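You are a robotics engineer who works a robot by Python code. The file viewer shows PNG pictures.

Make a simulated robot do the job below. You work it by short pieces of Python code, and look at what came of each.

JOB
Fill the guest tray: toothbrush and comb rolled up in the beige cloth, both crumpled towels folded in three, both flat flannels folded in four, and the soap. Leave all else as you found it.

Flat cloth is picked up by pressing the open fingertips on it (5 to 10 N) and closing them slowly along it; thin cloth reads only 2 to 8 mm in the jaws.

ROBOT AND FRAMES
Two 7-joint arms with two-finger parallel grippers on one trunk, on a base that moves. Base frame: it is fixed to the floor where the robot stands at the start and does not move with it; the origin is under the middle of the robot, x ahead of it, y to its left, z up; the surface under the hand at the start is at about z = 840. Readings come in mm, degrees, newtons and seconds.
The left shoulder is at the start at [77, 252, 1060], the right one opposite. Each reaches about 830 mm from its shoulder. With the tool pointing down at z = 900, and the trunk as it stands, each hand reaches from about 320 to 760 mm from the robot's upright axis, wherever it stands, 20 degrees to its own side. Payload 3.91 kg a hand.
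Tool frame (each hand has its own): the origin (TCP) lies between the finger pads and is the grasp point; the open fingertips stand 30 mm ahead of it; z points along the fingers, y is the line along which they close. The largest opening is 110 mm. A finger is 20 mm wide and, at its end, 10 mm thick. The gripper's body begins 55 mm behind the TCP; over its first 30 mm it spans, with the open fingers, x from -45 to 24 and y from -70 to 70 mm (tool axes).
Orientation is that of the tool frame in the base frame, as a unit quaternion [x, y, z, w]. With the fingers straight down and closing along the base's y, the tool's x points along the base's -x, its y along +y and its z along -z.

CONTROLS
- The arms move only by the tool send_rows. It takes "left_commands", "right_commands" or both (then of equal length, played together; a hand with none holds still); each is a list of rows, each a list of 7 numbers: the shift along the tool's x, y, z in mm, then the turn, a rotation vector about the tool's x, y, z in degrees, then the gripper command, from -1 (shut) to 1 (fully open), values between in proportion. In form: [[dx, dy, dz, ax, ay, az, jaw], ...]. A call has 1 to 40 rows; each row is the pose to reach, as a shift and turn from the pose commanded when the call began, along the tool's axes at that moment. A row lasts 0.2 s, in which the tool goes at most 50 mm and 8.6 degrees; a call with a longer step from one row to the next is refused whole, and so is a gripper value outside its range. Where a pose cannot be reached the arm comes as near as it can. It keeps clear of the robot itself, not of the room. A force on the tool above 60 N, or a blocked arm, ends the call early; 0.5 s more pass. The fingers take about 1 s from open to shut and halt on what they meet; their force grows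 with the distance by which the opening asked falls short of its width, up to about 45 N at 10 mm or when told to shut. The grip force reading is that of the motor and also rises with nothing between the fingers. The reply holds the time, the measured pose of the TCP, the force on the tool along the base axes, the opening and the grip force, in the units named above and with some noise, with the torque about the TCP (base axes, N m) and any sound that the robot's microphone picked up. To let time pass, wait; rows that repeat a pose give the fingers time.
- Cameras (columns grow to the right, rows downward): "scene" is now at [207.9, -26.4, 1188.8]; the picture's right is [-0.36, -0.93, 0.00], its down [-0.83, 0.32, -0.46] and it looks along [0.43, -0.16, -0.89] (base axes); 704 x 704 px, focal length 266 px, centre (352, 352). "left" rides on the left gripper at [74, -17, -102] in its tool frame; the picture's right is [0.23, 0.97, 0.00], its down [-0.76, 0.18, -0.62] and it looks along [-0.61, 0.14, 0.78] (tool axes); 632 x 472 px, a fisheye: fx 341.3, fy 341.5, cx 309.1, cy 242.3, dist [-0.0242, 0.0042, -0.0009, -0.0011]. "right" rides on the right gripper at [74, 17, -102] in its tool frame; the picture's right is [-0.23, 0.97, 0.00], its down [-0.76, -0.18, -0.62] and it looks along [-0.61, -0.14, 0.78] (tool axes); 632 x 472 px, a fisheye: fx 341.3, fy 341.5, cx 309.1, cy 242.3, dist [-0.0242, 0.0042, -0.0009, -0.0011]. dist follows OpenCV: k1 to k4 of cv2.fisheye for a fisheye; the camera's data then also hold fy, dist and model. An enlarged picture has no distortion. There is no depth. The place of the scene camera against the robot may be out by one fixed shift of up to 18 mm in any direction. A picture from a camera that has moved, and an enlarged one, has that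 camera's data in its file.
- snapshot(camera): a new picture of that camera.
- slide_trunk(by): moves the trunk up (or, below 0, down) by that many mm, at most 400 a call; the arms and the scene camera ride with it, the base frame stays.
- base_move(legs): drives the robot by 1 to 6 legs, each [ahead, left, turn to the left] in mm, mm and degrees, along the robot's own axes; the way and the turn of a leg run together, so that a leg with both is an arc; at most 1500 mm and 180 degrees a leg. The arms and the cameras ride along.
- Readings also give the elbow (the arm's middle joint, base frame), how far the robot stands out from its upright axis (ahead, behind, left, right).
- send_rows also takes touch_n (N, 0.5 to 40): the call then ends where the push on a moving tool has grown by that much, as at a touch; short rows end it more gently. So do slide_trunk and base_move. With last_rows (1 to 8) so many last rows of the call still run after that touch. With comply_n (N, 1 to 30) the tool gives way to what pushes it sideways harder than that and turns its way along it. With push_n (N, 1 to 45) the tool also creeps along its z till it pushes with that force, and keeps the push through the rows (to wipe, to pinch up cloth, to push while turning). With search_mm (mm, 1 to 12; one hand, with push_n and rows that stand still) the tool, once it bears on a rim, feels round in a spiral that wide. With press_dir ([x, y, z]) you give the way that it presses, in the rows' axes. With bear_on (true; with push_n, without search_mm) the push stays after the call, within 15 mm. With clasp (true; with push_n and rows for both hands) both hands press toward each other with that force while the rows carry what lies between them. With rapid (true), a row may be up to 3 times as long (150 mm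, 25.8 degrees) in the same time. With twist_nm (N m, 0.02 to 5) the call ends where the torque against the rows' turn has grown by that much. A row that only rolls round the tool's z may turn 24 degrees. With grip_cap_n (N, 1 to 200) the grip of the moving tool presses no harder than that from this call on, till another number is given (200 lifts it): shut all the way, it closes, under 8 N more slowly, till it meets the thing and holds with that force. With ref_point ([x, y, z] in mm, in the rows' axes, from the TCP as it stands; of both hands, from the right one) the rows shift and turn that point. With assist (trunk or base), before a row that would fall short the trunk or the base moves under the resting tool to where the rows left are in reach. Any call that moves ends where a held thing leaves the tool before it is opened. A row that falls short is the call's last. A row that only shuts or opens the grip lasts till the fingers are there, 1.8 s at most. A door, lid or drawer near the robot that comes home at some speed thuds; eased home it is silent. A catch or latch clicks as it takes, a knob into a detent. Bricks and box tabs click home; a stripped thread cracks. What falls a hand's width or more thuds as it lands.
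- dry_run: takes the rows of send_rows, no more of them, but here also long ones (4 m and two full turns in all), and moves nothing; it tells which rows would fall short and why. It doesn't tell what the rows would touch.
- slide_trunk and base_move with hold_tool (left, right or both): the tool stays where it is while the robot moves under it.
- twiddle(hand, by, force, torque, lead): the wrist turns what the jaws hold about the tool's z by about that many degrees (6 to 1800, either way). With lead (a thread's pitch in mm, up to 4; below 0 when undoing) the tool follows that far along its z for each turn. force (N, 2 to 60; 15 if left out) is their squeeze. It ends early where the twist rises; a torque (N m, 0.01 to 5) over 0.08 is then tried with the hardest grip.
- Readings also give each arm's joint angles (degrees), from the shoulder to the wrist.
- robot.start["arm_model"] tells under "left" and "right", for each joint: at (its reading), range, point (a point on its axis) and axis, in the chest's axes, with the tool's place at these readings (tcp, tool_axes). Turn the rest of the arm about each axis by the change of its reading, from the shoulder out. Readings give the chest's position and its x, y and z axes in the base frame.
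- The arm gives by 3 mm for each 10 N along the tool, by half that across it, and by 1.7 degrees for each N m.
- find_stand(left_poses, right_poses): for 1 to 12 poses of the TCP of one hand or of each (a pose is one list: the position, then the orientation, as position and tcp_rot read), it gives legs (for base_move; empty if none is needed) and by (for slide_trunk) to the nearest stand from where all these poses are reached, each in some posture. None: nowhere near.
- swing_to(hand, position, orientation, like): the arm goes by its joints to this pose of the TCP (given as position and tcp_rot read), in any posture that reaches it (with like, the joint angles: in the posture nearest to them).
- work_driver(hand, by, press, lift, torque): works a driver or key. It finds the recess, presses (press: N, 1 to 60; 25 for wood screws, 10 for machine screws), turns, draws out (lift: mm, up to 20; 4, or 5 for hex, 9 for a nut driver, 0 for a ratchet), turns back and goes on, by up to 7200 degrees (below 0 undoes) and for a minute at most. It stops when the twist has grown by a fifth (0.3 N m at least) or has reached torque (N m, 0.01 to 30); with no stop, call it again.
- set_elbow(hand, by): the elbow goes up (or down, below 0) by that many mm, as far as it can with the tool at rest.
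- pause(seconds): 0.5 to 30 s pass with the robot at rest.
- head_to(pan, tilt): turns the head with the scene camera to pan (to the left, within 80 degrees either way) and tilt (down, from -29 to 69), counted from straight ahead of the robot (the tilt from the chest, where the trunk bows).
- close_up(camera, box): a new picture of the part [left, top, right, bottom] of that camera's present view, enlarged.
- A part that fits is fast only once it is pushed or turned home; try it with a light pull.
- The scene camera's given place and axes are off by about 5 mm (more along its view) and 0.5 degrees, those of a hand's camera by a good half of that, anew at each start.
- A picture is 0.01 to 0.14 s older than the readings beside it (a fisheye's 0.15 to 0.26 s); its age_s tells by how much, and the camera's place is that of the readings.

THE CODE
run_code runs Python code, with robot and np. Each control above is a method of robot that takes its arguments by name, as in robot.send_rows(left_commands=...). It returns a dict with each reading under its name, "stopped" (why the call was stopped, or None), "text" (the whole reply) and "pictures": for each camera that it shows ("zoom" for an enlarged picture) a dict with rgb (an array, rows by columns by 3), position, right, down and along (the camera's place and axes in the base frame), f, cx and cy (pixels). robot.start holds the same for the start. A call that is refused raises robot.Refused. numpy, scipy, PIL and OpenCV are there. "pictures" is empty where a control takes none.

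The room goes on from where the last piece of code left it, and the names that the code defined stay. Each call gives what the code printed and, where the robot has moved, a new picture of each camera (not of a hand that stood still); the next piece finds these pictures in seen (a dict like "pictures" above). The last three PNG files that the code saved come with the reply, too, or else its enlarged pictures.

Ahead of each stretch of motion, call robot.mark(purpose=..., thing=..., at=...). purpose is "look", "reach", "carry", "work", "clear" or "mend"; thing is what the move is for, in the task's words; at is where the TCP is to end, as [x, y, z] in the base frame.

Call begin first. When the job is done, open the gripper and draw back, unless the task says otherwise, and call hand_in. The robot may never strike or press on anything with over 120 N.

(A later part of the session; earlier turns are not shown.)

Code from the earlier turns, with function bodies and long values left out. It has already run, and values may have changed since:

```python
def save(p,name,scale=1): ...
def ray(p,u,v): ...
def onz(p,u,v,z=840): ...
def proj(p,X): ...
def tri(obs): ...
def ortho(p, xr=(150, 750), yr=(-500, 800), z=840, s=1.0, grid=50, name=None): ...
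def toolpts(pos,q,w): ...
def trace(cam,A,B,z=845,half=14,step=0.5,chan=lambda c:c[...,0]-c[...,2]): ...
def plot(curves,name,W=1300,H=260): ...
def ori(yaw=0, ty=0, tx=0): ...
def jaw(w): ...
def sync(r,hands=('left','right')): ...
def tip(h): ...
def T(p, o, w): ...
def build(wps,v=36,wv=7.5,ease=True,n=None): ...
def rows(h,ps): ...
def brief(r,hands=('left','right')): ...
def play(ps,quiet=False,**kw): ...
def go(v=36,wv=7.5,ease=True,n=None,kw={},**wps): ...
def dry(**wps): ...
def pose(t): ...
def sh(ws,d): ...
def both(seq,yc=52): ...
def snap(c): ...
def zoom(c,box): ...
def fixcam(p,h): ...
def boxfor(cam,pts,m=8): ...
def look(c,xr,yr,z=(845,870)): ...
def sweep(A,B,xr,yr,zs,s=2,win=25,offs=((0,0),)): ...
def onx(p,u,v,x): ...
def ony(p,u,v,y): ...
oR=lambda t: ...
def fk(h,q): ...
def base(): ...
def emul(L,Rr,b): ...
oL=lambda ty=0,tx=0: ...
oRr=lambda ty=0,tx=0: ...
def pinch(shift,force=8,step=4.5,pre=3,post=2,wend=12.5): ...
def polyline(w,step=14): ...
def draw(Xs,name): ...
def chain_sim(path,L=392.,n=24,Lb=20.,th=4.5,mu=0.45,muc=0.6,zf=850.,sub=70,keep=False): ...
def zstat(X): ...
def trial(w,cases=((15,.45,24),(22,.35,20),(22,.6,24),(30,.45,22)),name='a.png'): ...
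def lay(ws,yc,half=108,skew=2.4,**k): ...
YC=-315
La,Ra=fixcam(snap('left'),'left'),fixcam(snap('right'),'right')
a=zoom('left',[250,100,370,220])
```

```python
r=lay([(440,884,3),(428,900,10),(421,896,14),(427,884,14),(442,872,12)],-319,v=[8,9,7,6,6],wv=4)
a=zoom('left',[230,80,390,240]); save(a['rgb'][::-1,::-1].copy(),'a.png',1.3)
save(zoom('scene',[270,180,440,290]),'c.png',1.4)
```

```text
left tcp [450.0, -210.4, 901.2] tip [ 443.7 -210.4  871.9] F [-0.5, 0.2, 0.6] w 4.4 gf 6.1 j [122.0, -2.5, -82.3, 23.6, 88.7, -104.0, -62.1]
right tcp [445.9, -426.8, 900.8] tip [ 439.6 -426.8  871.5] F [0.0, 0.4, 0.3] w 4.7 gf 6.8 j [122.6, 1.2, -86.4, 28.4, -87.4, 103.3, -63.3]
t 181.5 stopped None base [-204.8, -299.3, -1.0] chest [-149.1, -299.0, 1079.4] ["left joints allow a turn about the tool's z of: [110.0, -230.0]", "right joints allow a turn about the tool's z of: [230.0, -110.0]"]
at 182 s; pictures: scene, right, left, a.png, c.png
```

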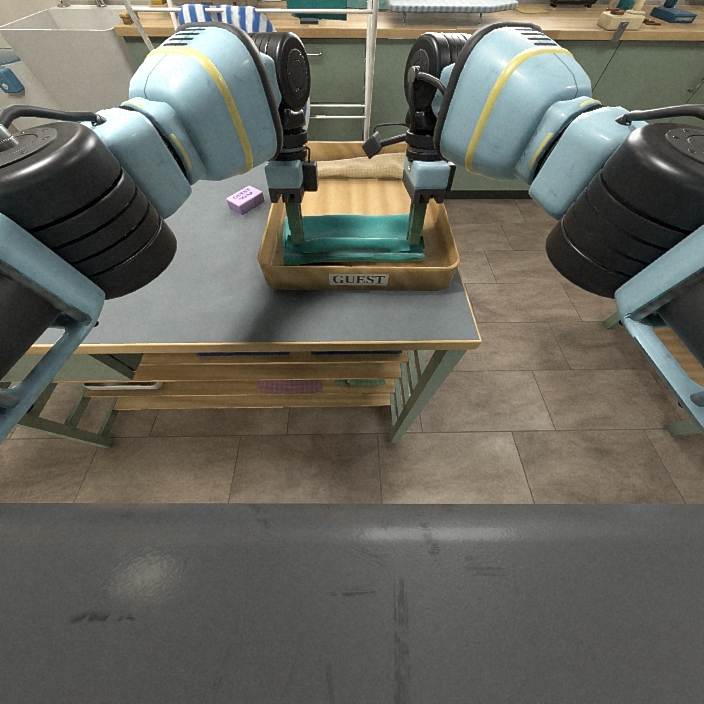

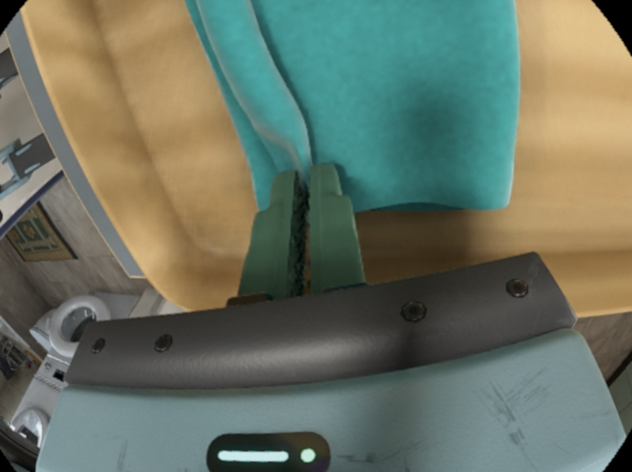

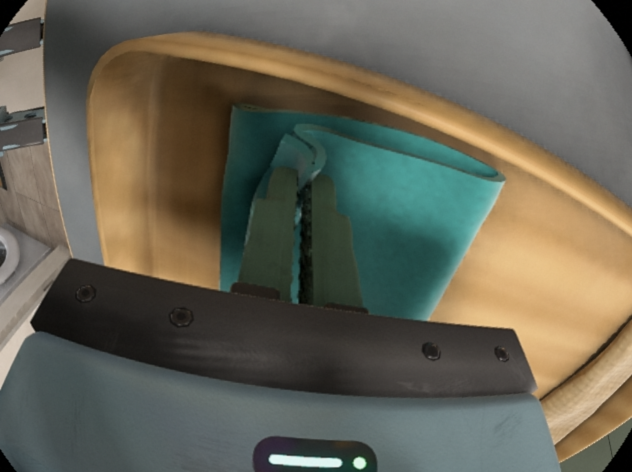

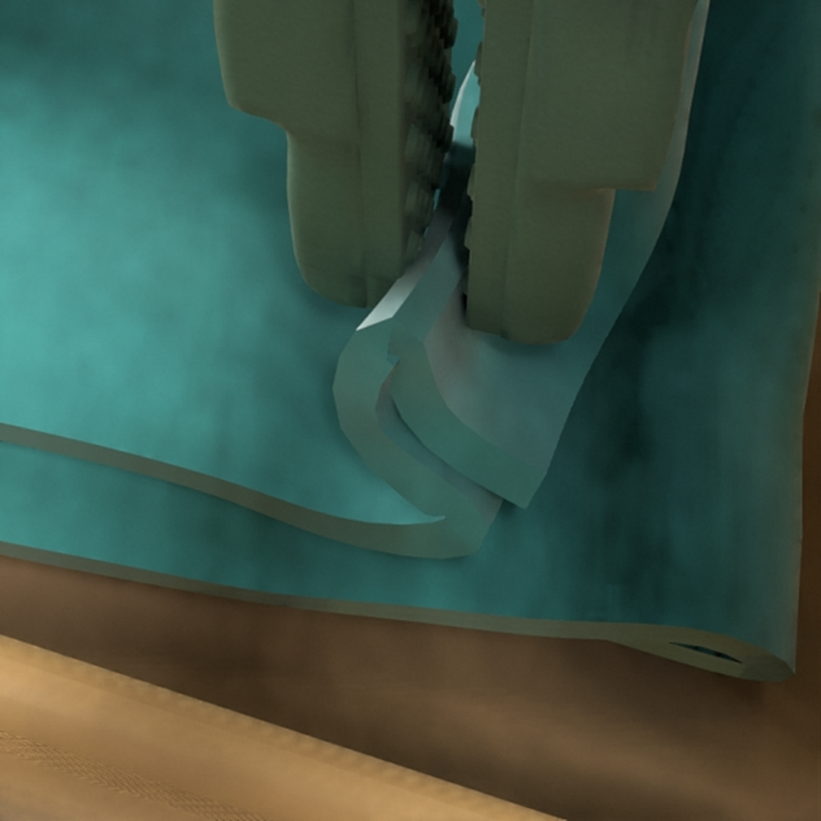

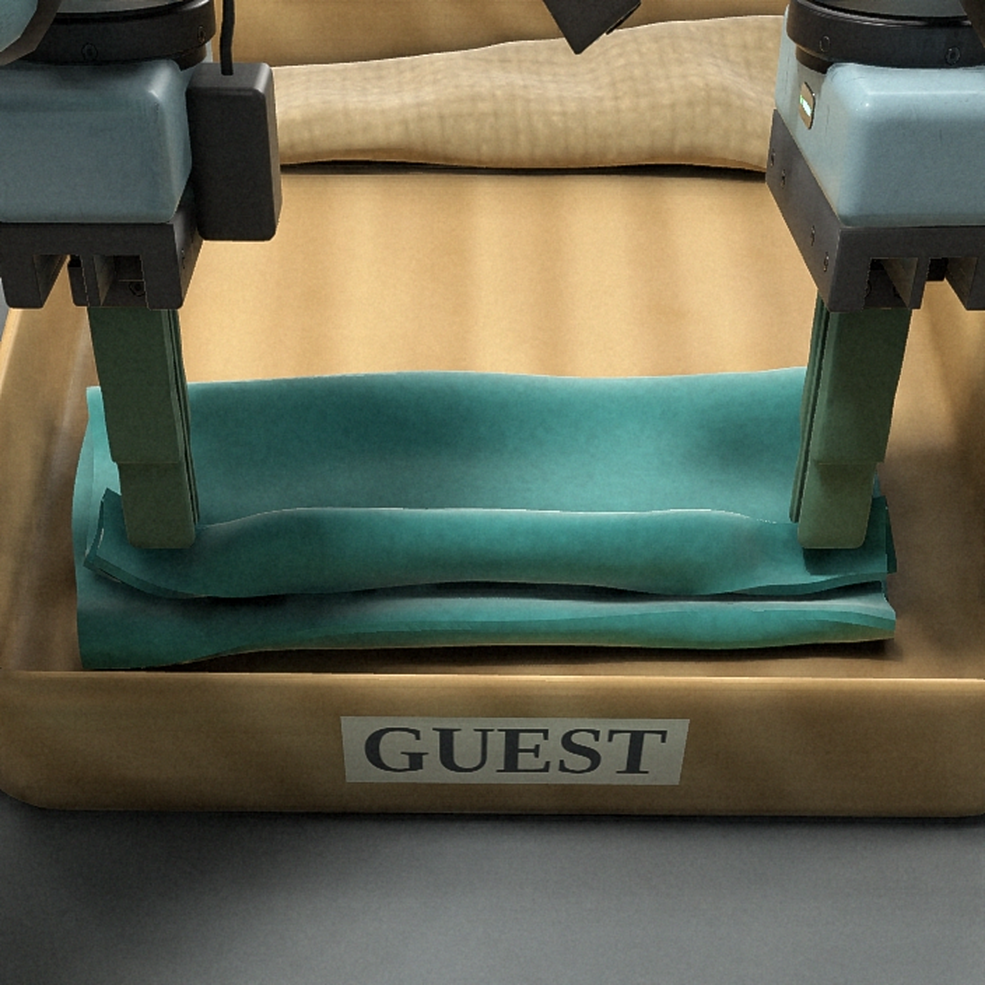

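```python
r=lay([(425,874,10)],-319,v=5,kw=dict(quiet=True))
robot.mark(purpose='clear',thing='teal towel',at=[430,-210,980])
def rel(ws,yc,half=108,skew=2.4,**k):
    return go(left=[T((x+skew,yc+half,z),oL(t,0),w) for x,z,t,w in ws],right=[T((x-skew,yc-half,z),oRr(t,0),w) for x,z,t,w in ws],**k)
rel([(419,877,8,30)],-319,n=3,ease=False,kw=dict(quiet=True))
r=rel([(418,905,4,40),(430,955,-8,44)],-319,v=[14,24])
La,Ra=fixcam(snap('left'),'left'),fixcam(snap('right'),'right')
zs=zoom('scene',[270,180,440,290])
save(np.hstack([ortho(La,(320,620),(-500,-140),z=864,s=2,grid=20),ortho(Ra,(320,620),(-500,-140),z=864,s=2,grid=20)]),'a.png')
save(zs,'c.png',1.4)
p=snap('left'); a=zoom('left',boxfor(p,[(390,-180,860),(550,-180,860),(390,-230,870),(550,-230,870)])); save(a['rgb'][::-1,::-1].copy(),'b.png',1.5)
```

```text
left tcp [428.4, -211.1, 984.8] tip [ 432.5 -211.1  955.1] F [-0.4, 0.2, -0.3] w 43.6 gf 0.1 j [128.6, 16.6, -82.6, 68.3, 86.2, -96.3, -37.3]
right tcp [423.8, -427.3, 984.8] tip [ 427.9 -427.3  955.1] F [-0.3, 0.3, 0.4] w 43.7 gf 0.1 j [128.9, 19.5, -83.2, 70.3, -92.9, 95.8, -40.6]
t 185.5 stopped None base [-204.8, -299.3, -1.0] chest [-149.0, -299.0, 1080.0] ["left joints allow a turn about the tool's z of: [130.0, -210.0]", "right joints allow a turn about the tool's z of: [210.0, -130.0]"]
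at 185 s; pictures: scene, right, left, a.png, c.png, b.png
```

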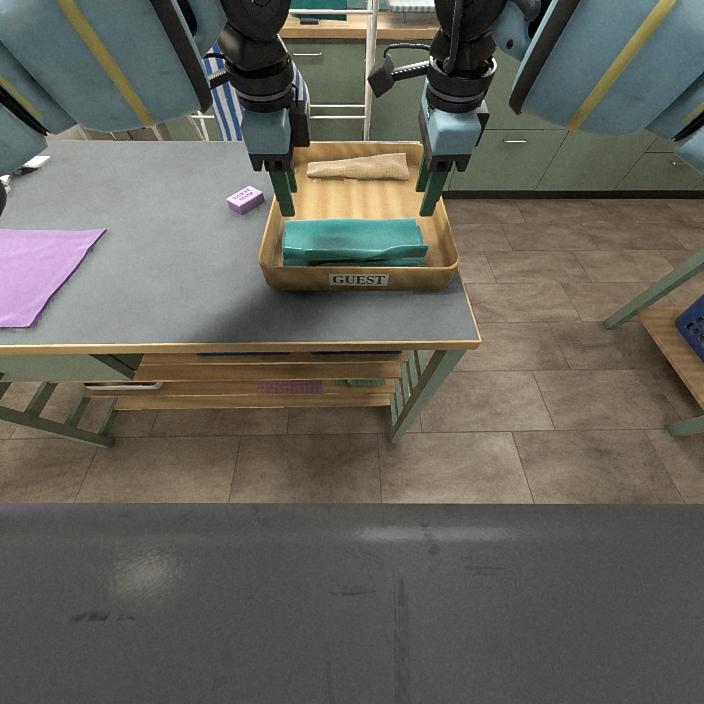

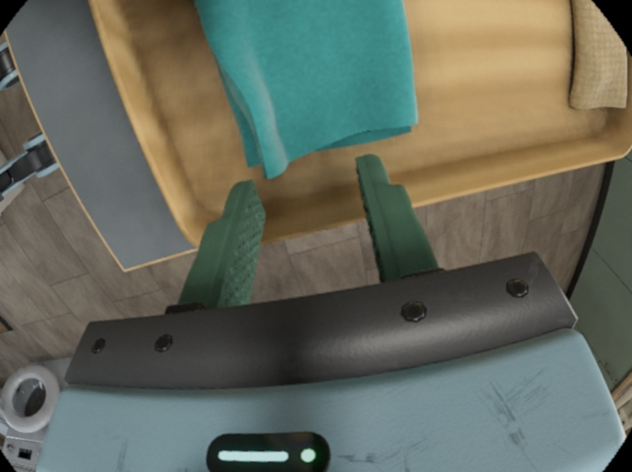

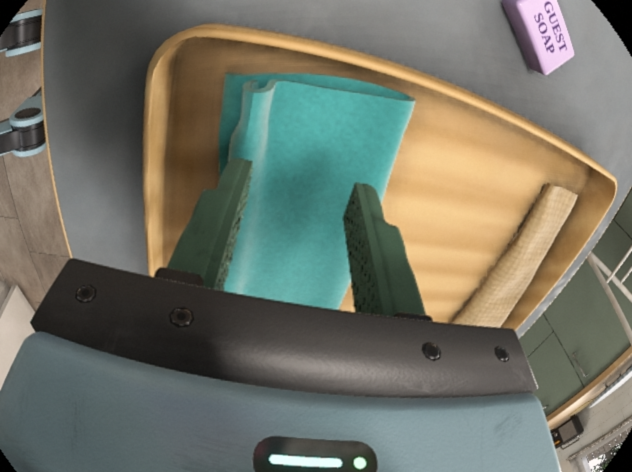

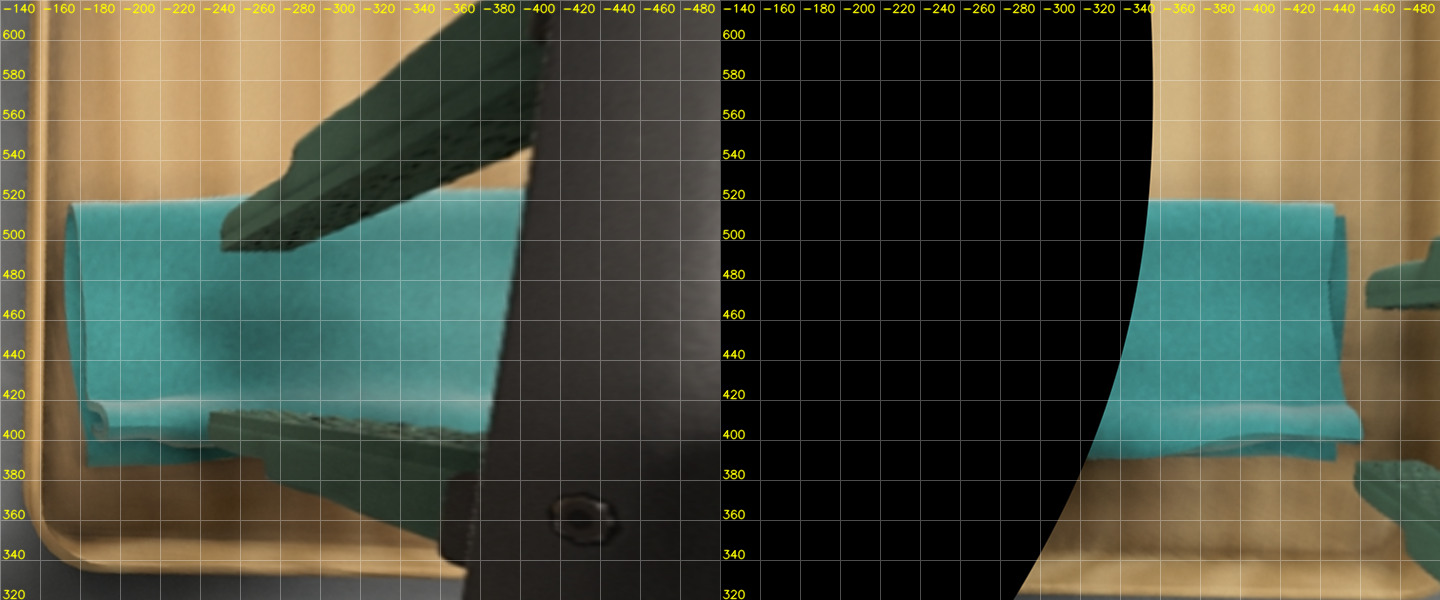

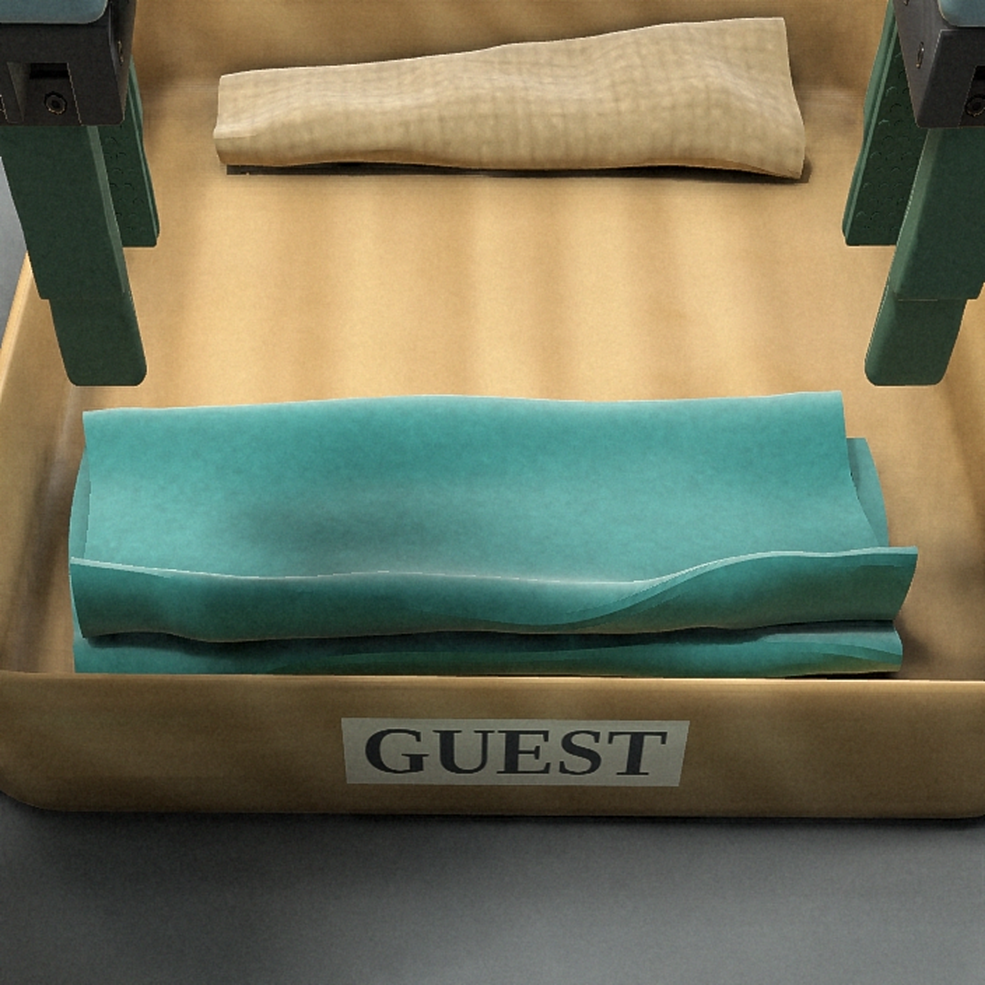

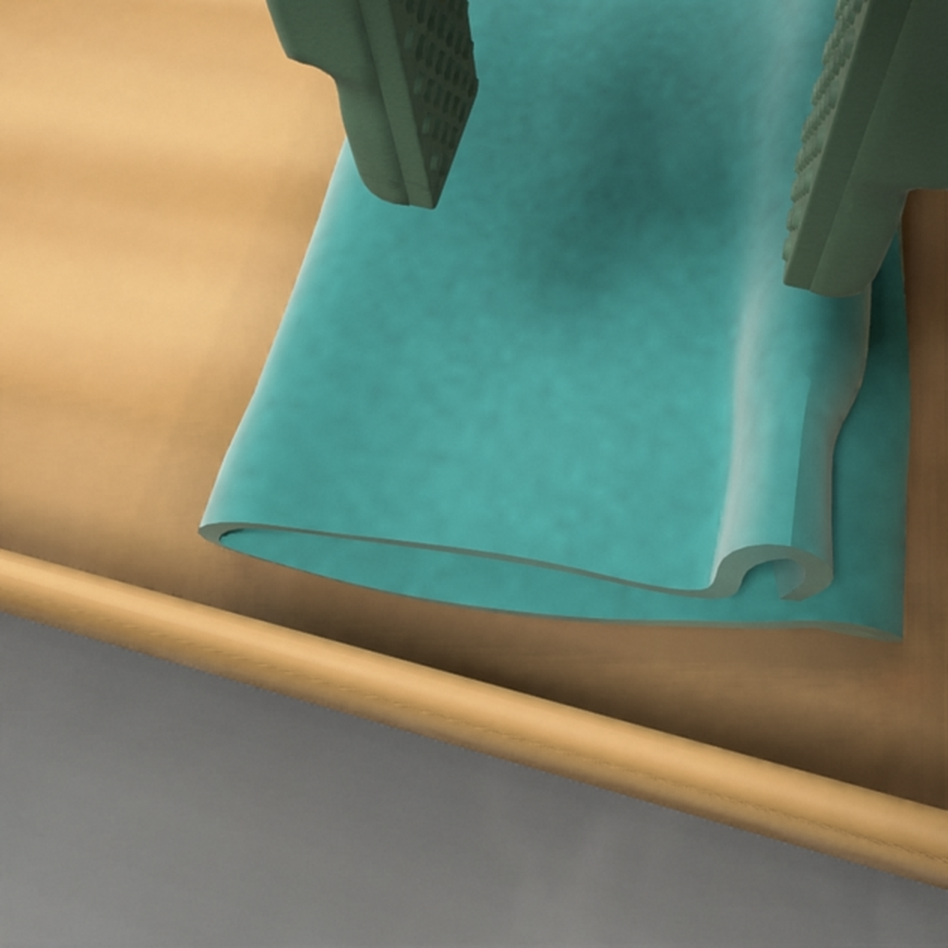

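```python
for bx in (-100,-60):
  for ty,tx in ((25,15),(32,25),(40,30)):
    seq=[(410,100,900,0,tx),(410,100,871,0,tx),(470,100,945,0,tx),(430,100,900,ty,tx),(430,100,950,ty*0.6,tx)]
    print(bx,ty,tx); emul([T((x,-318+dy,z),oL(a,b),30) for x,dy,z,a,b in seq],[T((x,-318-dy,z),oRr(a,b),30) for x,dy,z,a,b in seq],(bx,-305))
zs=zoom('scene',[270,180,440,290])
print([onx(zs,u/1.4,v/1.4,408).round(0) for u,v in[(75,560),(150,570),(400,575),(800,552),(915,548)]])
```

```text
-100 25 15
every row is in reach
-100 32 25
every row is in reach
-100 40 30
every row is in reach
-60 25 15
every row is in reach
-60 32 25
every row is in reach
-60 40 30
every row is in reach
[array([ 408., -187.,  886.]), array([ 408., -209.,  882.]), array([ 408., -286.,  879.]), array([ 408., -410.,  885.]), array([ 408., -446.,  886.])]
at 185 s; pictures: scene, 318_zoom.png
```

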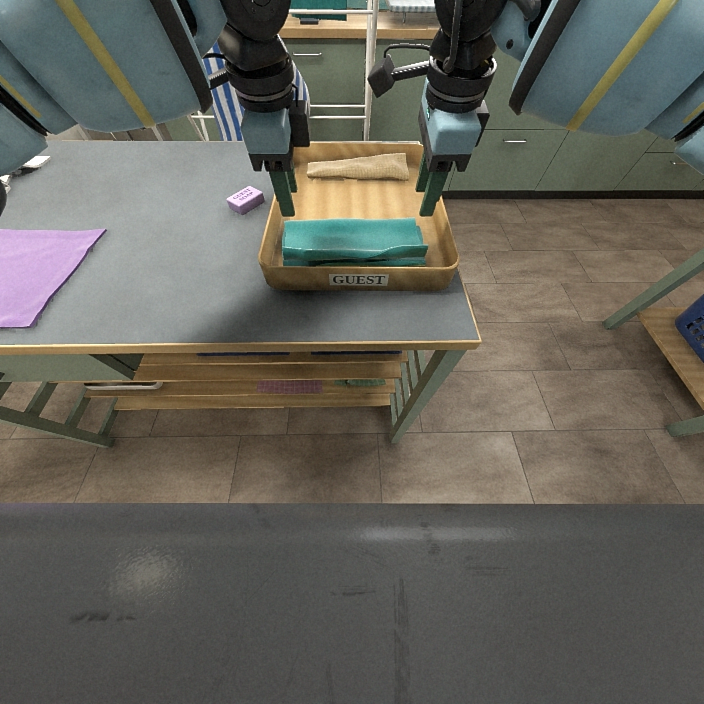

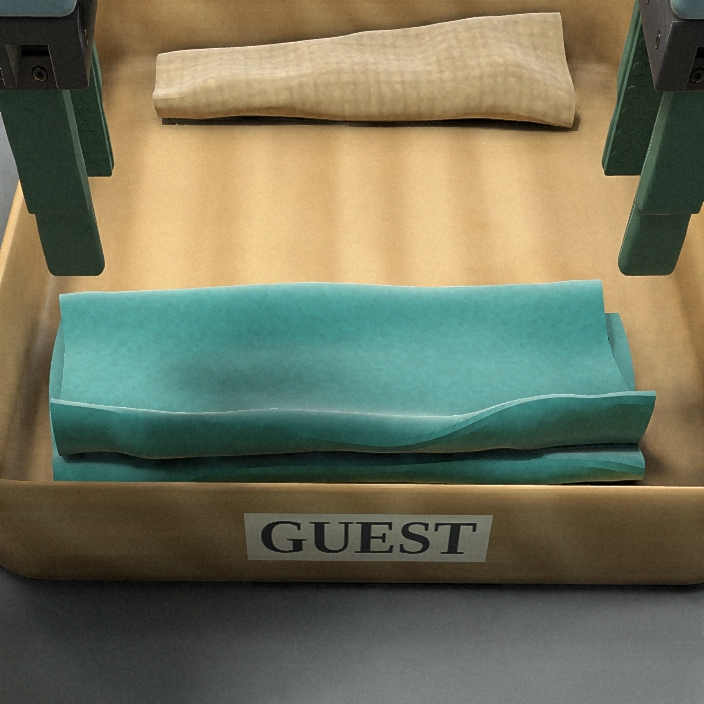

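```python
robot.mark(purpose='mend',thing='teal towel',at=[410,-228,898])
go(left=[T((292,-238,945),oL(0,22),38)],right=[T((290,-396,945),oRr(0,22),38)],v=30,kw=dict(quiet=True))
r=robot.base_move(legs=[[118,0,0]]); sync(r); brief(r)
zl=look('left',(380,440),(-290,-190),z=(860,885)); zr=look('right',(380,440),(-440,-350),z=(860,885))
save(np.hstack([ortho(zl,(360,460),(-300,-180),z=876,s=5,grid=10),ortho(zr,(360,460),(-460,-340),z=876,s=5,grid=10)]),'a.png')
```

```text
left tcp [410.8, -228.7, 972.3] tip [ 410.7 -239.8  944.4] F [0.0, 0.2, -0.1] w 37.6 gf 0.1 j [118.0, 34.3, -71.0, 104.3, 98.3, -86.5, -18.4]
right tcp [409.3, -409.4, 972.0] tip [ 409.3 -398.2  944.2] F [-0.9, 0.3, 0.3] w 37.7 gf 0.0 j [120.5, 37.7, -74.3, 104.4, -78.5, 84.4, -23.4]
t 188.6 stopped None base [-88.6, -299.4, -1.0] chest [-29.6, -301.0, 1078.8] []
at 189 s; pictures: scene, right, left, a.png
```

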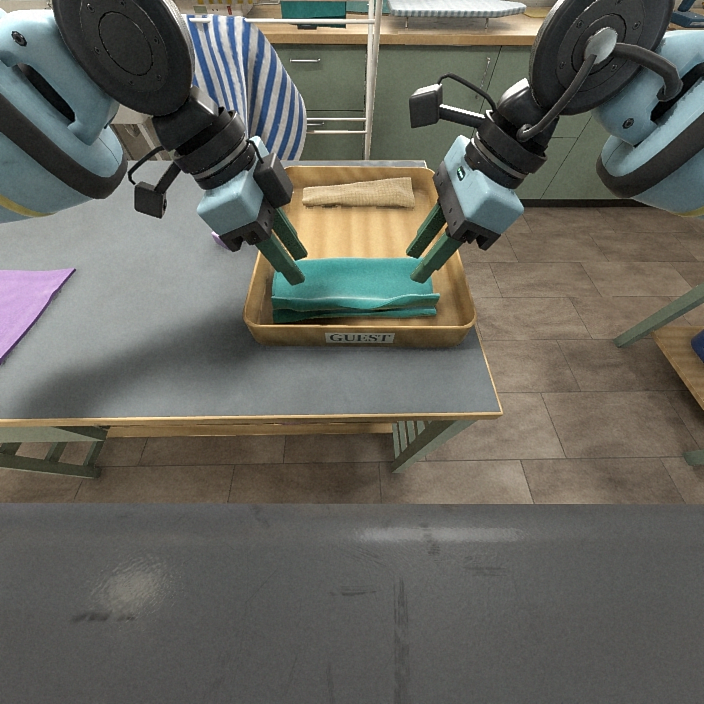

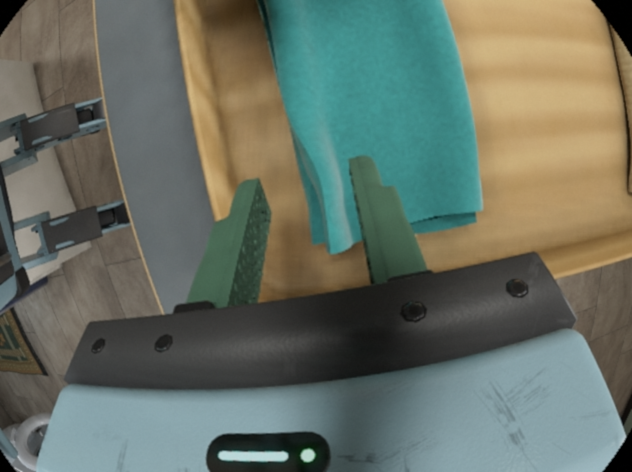

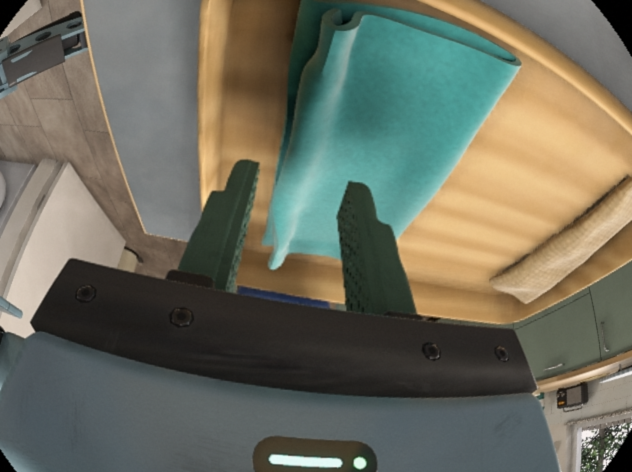

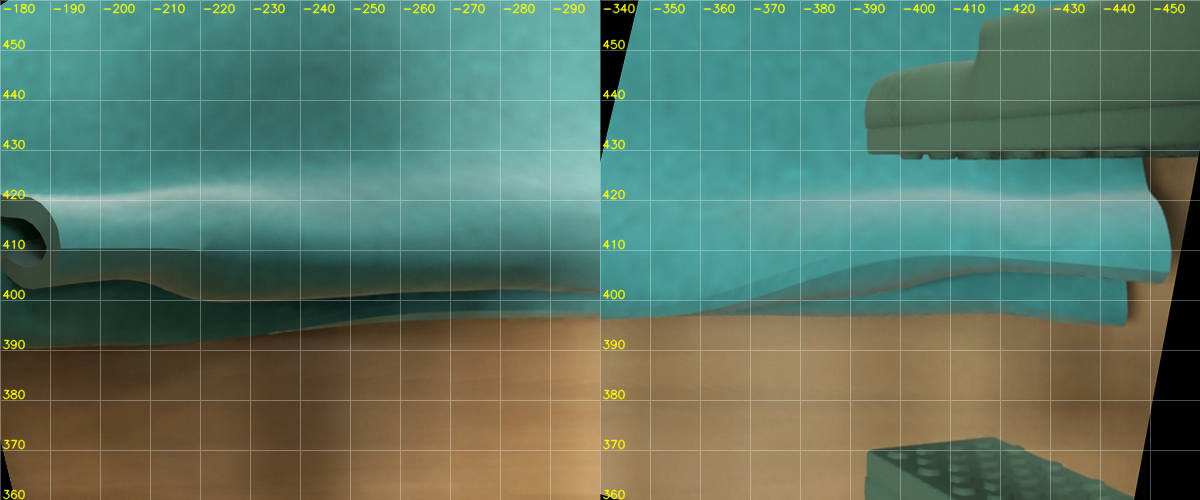

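```python
go(left=[T((413,-226,895),oL(0,22),38),T((413,-225,873),oL(0,22),38)],right=[T((413,-406,895),oRr(0,22),38),T((413,-407,873.5),oRr(0,22),38)],v=[20,10])
go(left=[T((413,-225,873),oL(0,22),14)],right=[T((413,-407,873.5),oRr(0,22),14)],n=4,ease=False,kw=dict(quiet=True))
r=go(left=[T((413,-225,873),oL(0,22),0)],right=[T((413,-407,873.5),oRr(0,22),0)],n=1,ease=False)
r=go(left=[T((420,-225,888),oL(0,22),0),T((452,-224,920),oL(0,22),0)],right=[T((420,-407,888),oRr(0,22),0),T((452,-406,920),oRr(0,22),0)],v=[9,12])
save(zoom('scene',[255,200,465,350]),'c.png',1.4)
```

```text
left tcp [412.8, -214.1, 901.4] tip [ 412.7 -225.2  873.5] F [-0.1, 0.1, -0.2] w 37.6 gf 0.1 j [110.3, 37.4, -73.5, 106.3, 91.9, -81.3, -21.8]
right tcp [412.8, -417.9, 901.2] tip [ 412.9 -406.6  873.4] F [-0.6, 0.6, 0.7] w 37.7 gf 0.0 j [113.1, 39.7, -77.2, 105.5, -84.8, 78.9, -26.4]
t 190.1 stopped None base [-88.2, -299.4, -1.0] chest [-30.0, -301.1, 1078.9] ["left joints allow a turn about the tool's z of: [150.0, -190.0]", "right joints allow a turn about the tool's z of: [200.0, -140.0]"]
left tcp [413.0, -213.5, 900.9] tip [ 412.9 -224.9  873.1] F [0.0, -0.1, -0.2] w 4.2 gf 45.0 j [110.0, 37.7, -73.3, 106.3, 92.2, -81.0, -22.2]
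right tcp [412.9, -417.7, 901.2] tip [ 413.  -406.4  873.4] F [-0.4, 0.6, 0.9] w 4.5 gf 45.1 j [113.1, 39.7, -77.2, 105.5, -84.8, 78.9, -26.5]
t 193.3 stopped None base [-88.2, -299.4, -1.0] chest [-30.0, -301.0, 1078.9] ["left joints allow a turn about the tool's z of: [150.0, -190.0]", "right joints allow a turn about the tool's z of: [200.0, -140.0]"]
left tcp [451.1, -213.3, 948.7] tip [ 451.  -224.5  920.9] F [-0.3, -0.1, -0.5] w 4.2 gf 44.6 j [115.8, 33.8, -71.8, 96.2, 96.5, -85.7, -26.9]
right tcp [451.4, -416.9, 948.6] tip [ 451.4 -405.6  920.8] F [-0.7, 0.4, 0.6] w 4.5 gf 44.8 j [117.8, 35.1, -74.7, 95.0, -80.7, 84.3, -31.2]
t 195.1 stopped None base [-88.2, -299.4, -1.0] chest [-30.0, -301.0, 1078.9] ["left joints allow a turn about the tool's z of: [140.0, -200.0]", "right joints allow a turn about the tool's z of: [230.0, -140.0]"]
at 195 s; pictures: scene, right, left, c.png
```

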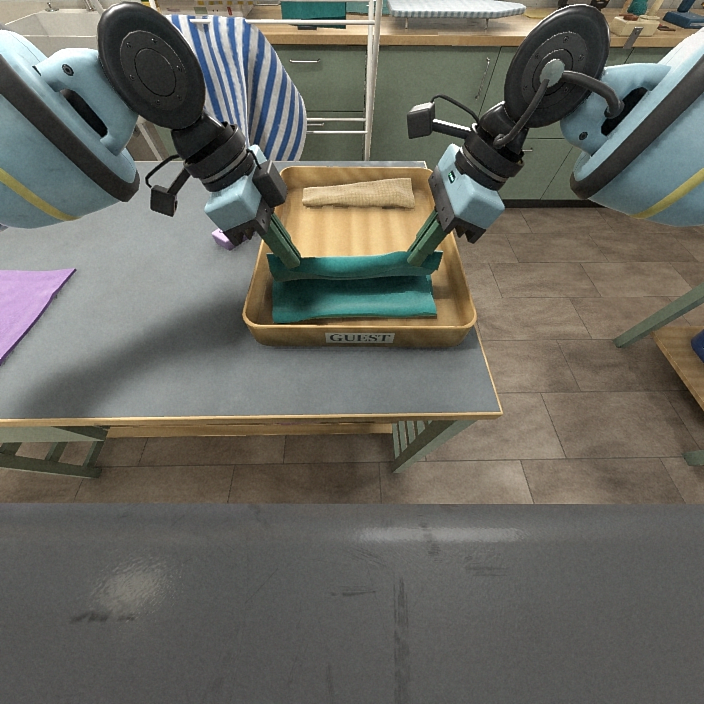

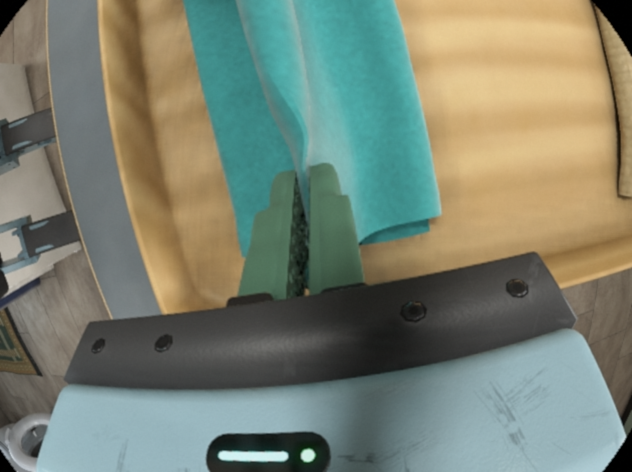

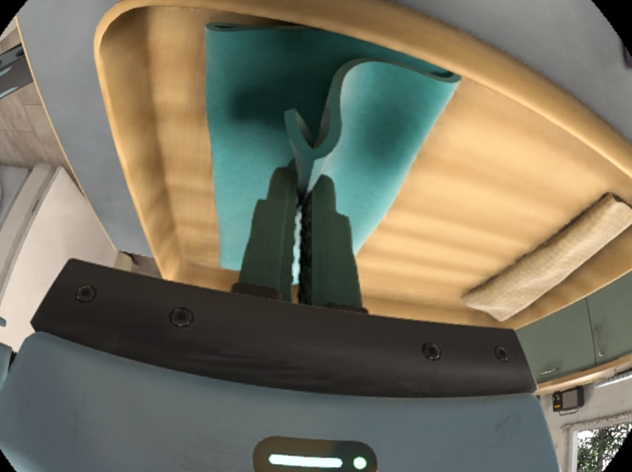

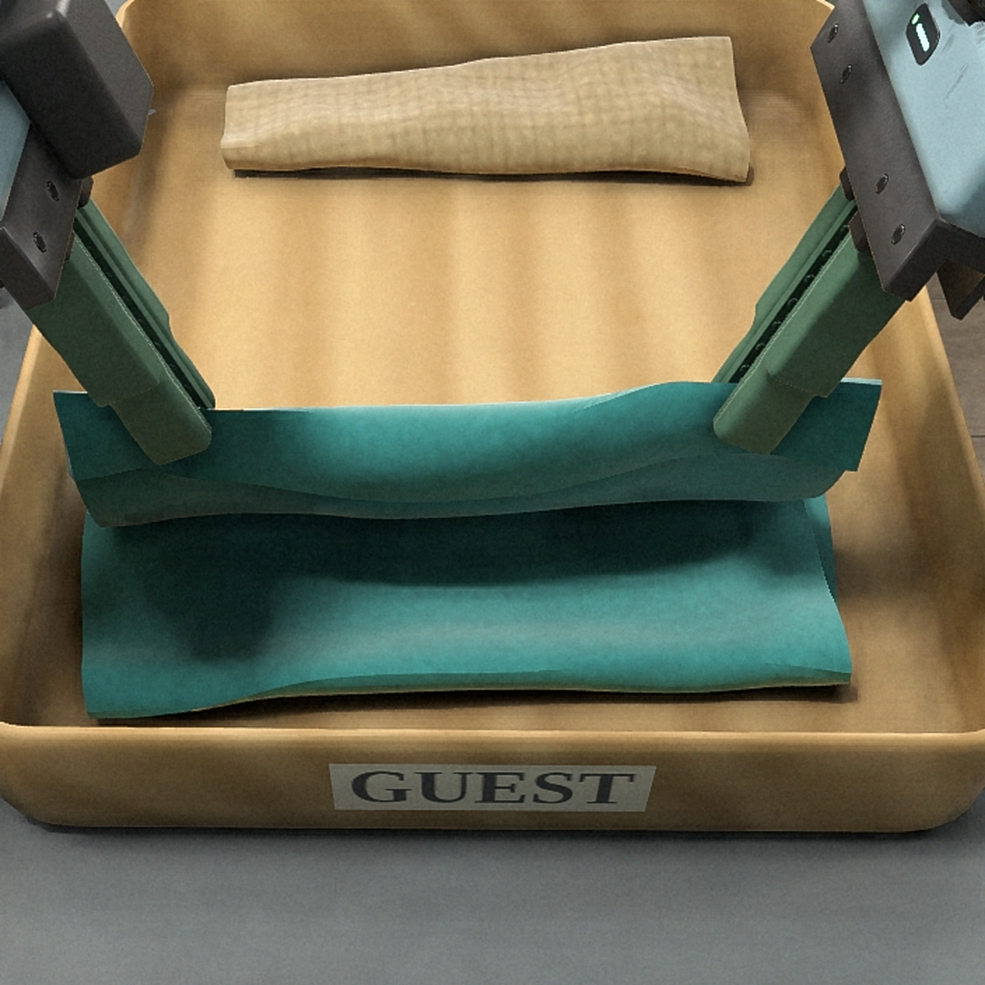

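```python
def lay2(ws,yc=-316,half=91,**k):
    return go(left=[T((x+0.5,yc+half,z),oL(t,tx),w) for x,z,t,tx,w in ws],right=[T((x-0.5,yc-half,z),oRr(t,tx),w) for x,z,t,tx,w in ws],**k)
r=lay2([(500,972,-4,22,0),(538,982,-6,22,0),(532,962,0,22,0),(487,920,14,24,0),(456,903,28,26,0),(438,897,37,27,0)],v=[15,12,10,12,10,7],wv=4.5)
save(zoom('scene',[255,200,465,350]),'c.png',1.4)
a=zoom('left',[200,0,480,240]); save(a['rgb'][::-1,::-1].copy(),'a.png',1.4)
```

```text
left tcp [454.6, -211.5, 918.7] tip [ 438.4 -225.1  897.4] F [-0.4, 0.1, -0.6] w 4.0 gf 44.4 j [110.0, 23.1, -69.8, 65.5, 119.0, -103.4, -31.4]
right tcp [453.4, -420.7, 918.9] tip [ 437.3 -407.2  897.5] F [-0.5, 0.3, 0.3] w 4.3 gf 45.7 j [112.5, 23.8, -74.2, 63.8, -58.3, 103.9, -35.3]
t 200.6 stopped None base [-88.2, -299.4, -1.0] chest [-30.0, -301.1, 1078.8] ["left joints allow a turn about the tool's z of: [140.0, -220.0]", "right joints allow a turn about the tool's z of: [240.0, -140.0]"]
at 201 s; pictures: scene, right, left, c.png, a.png
```

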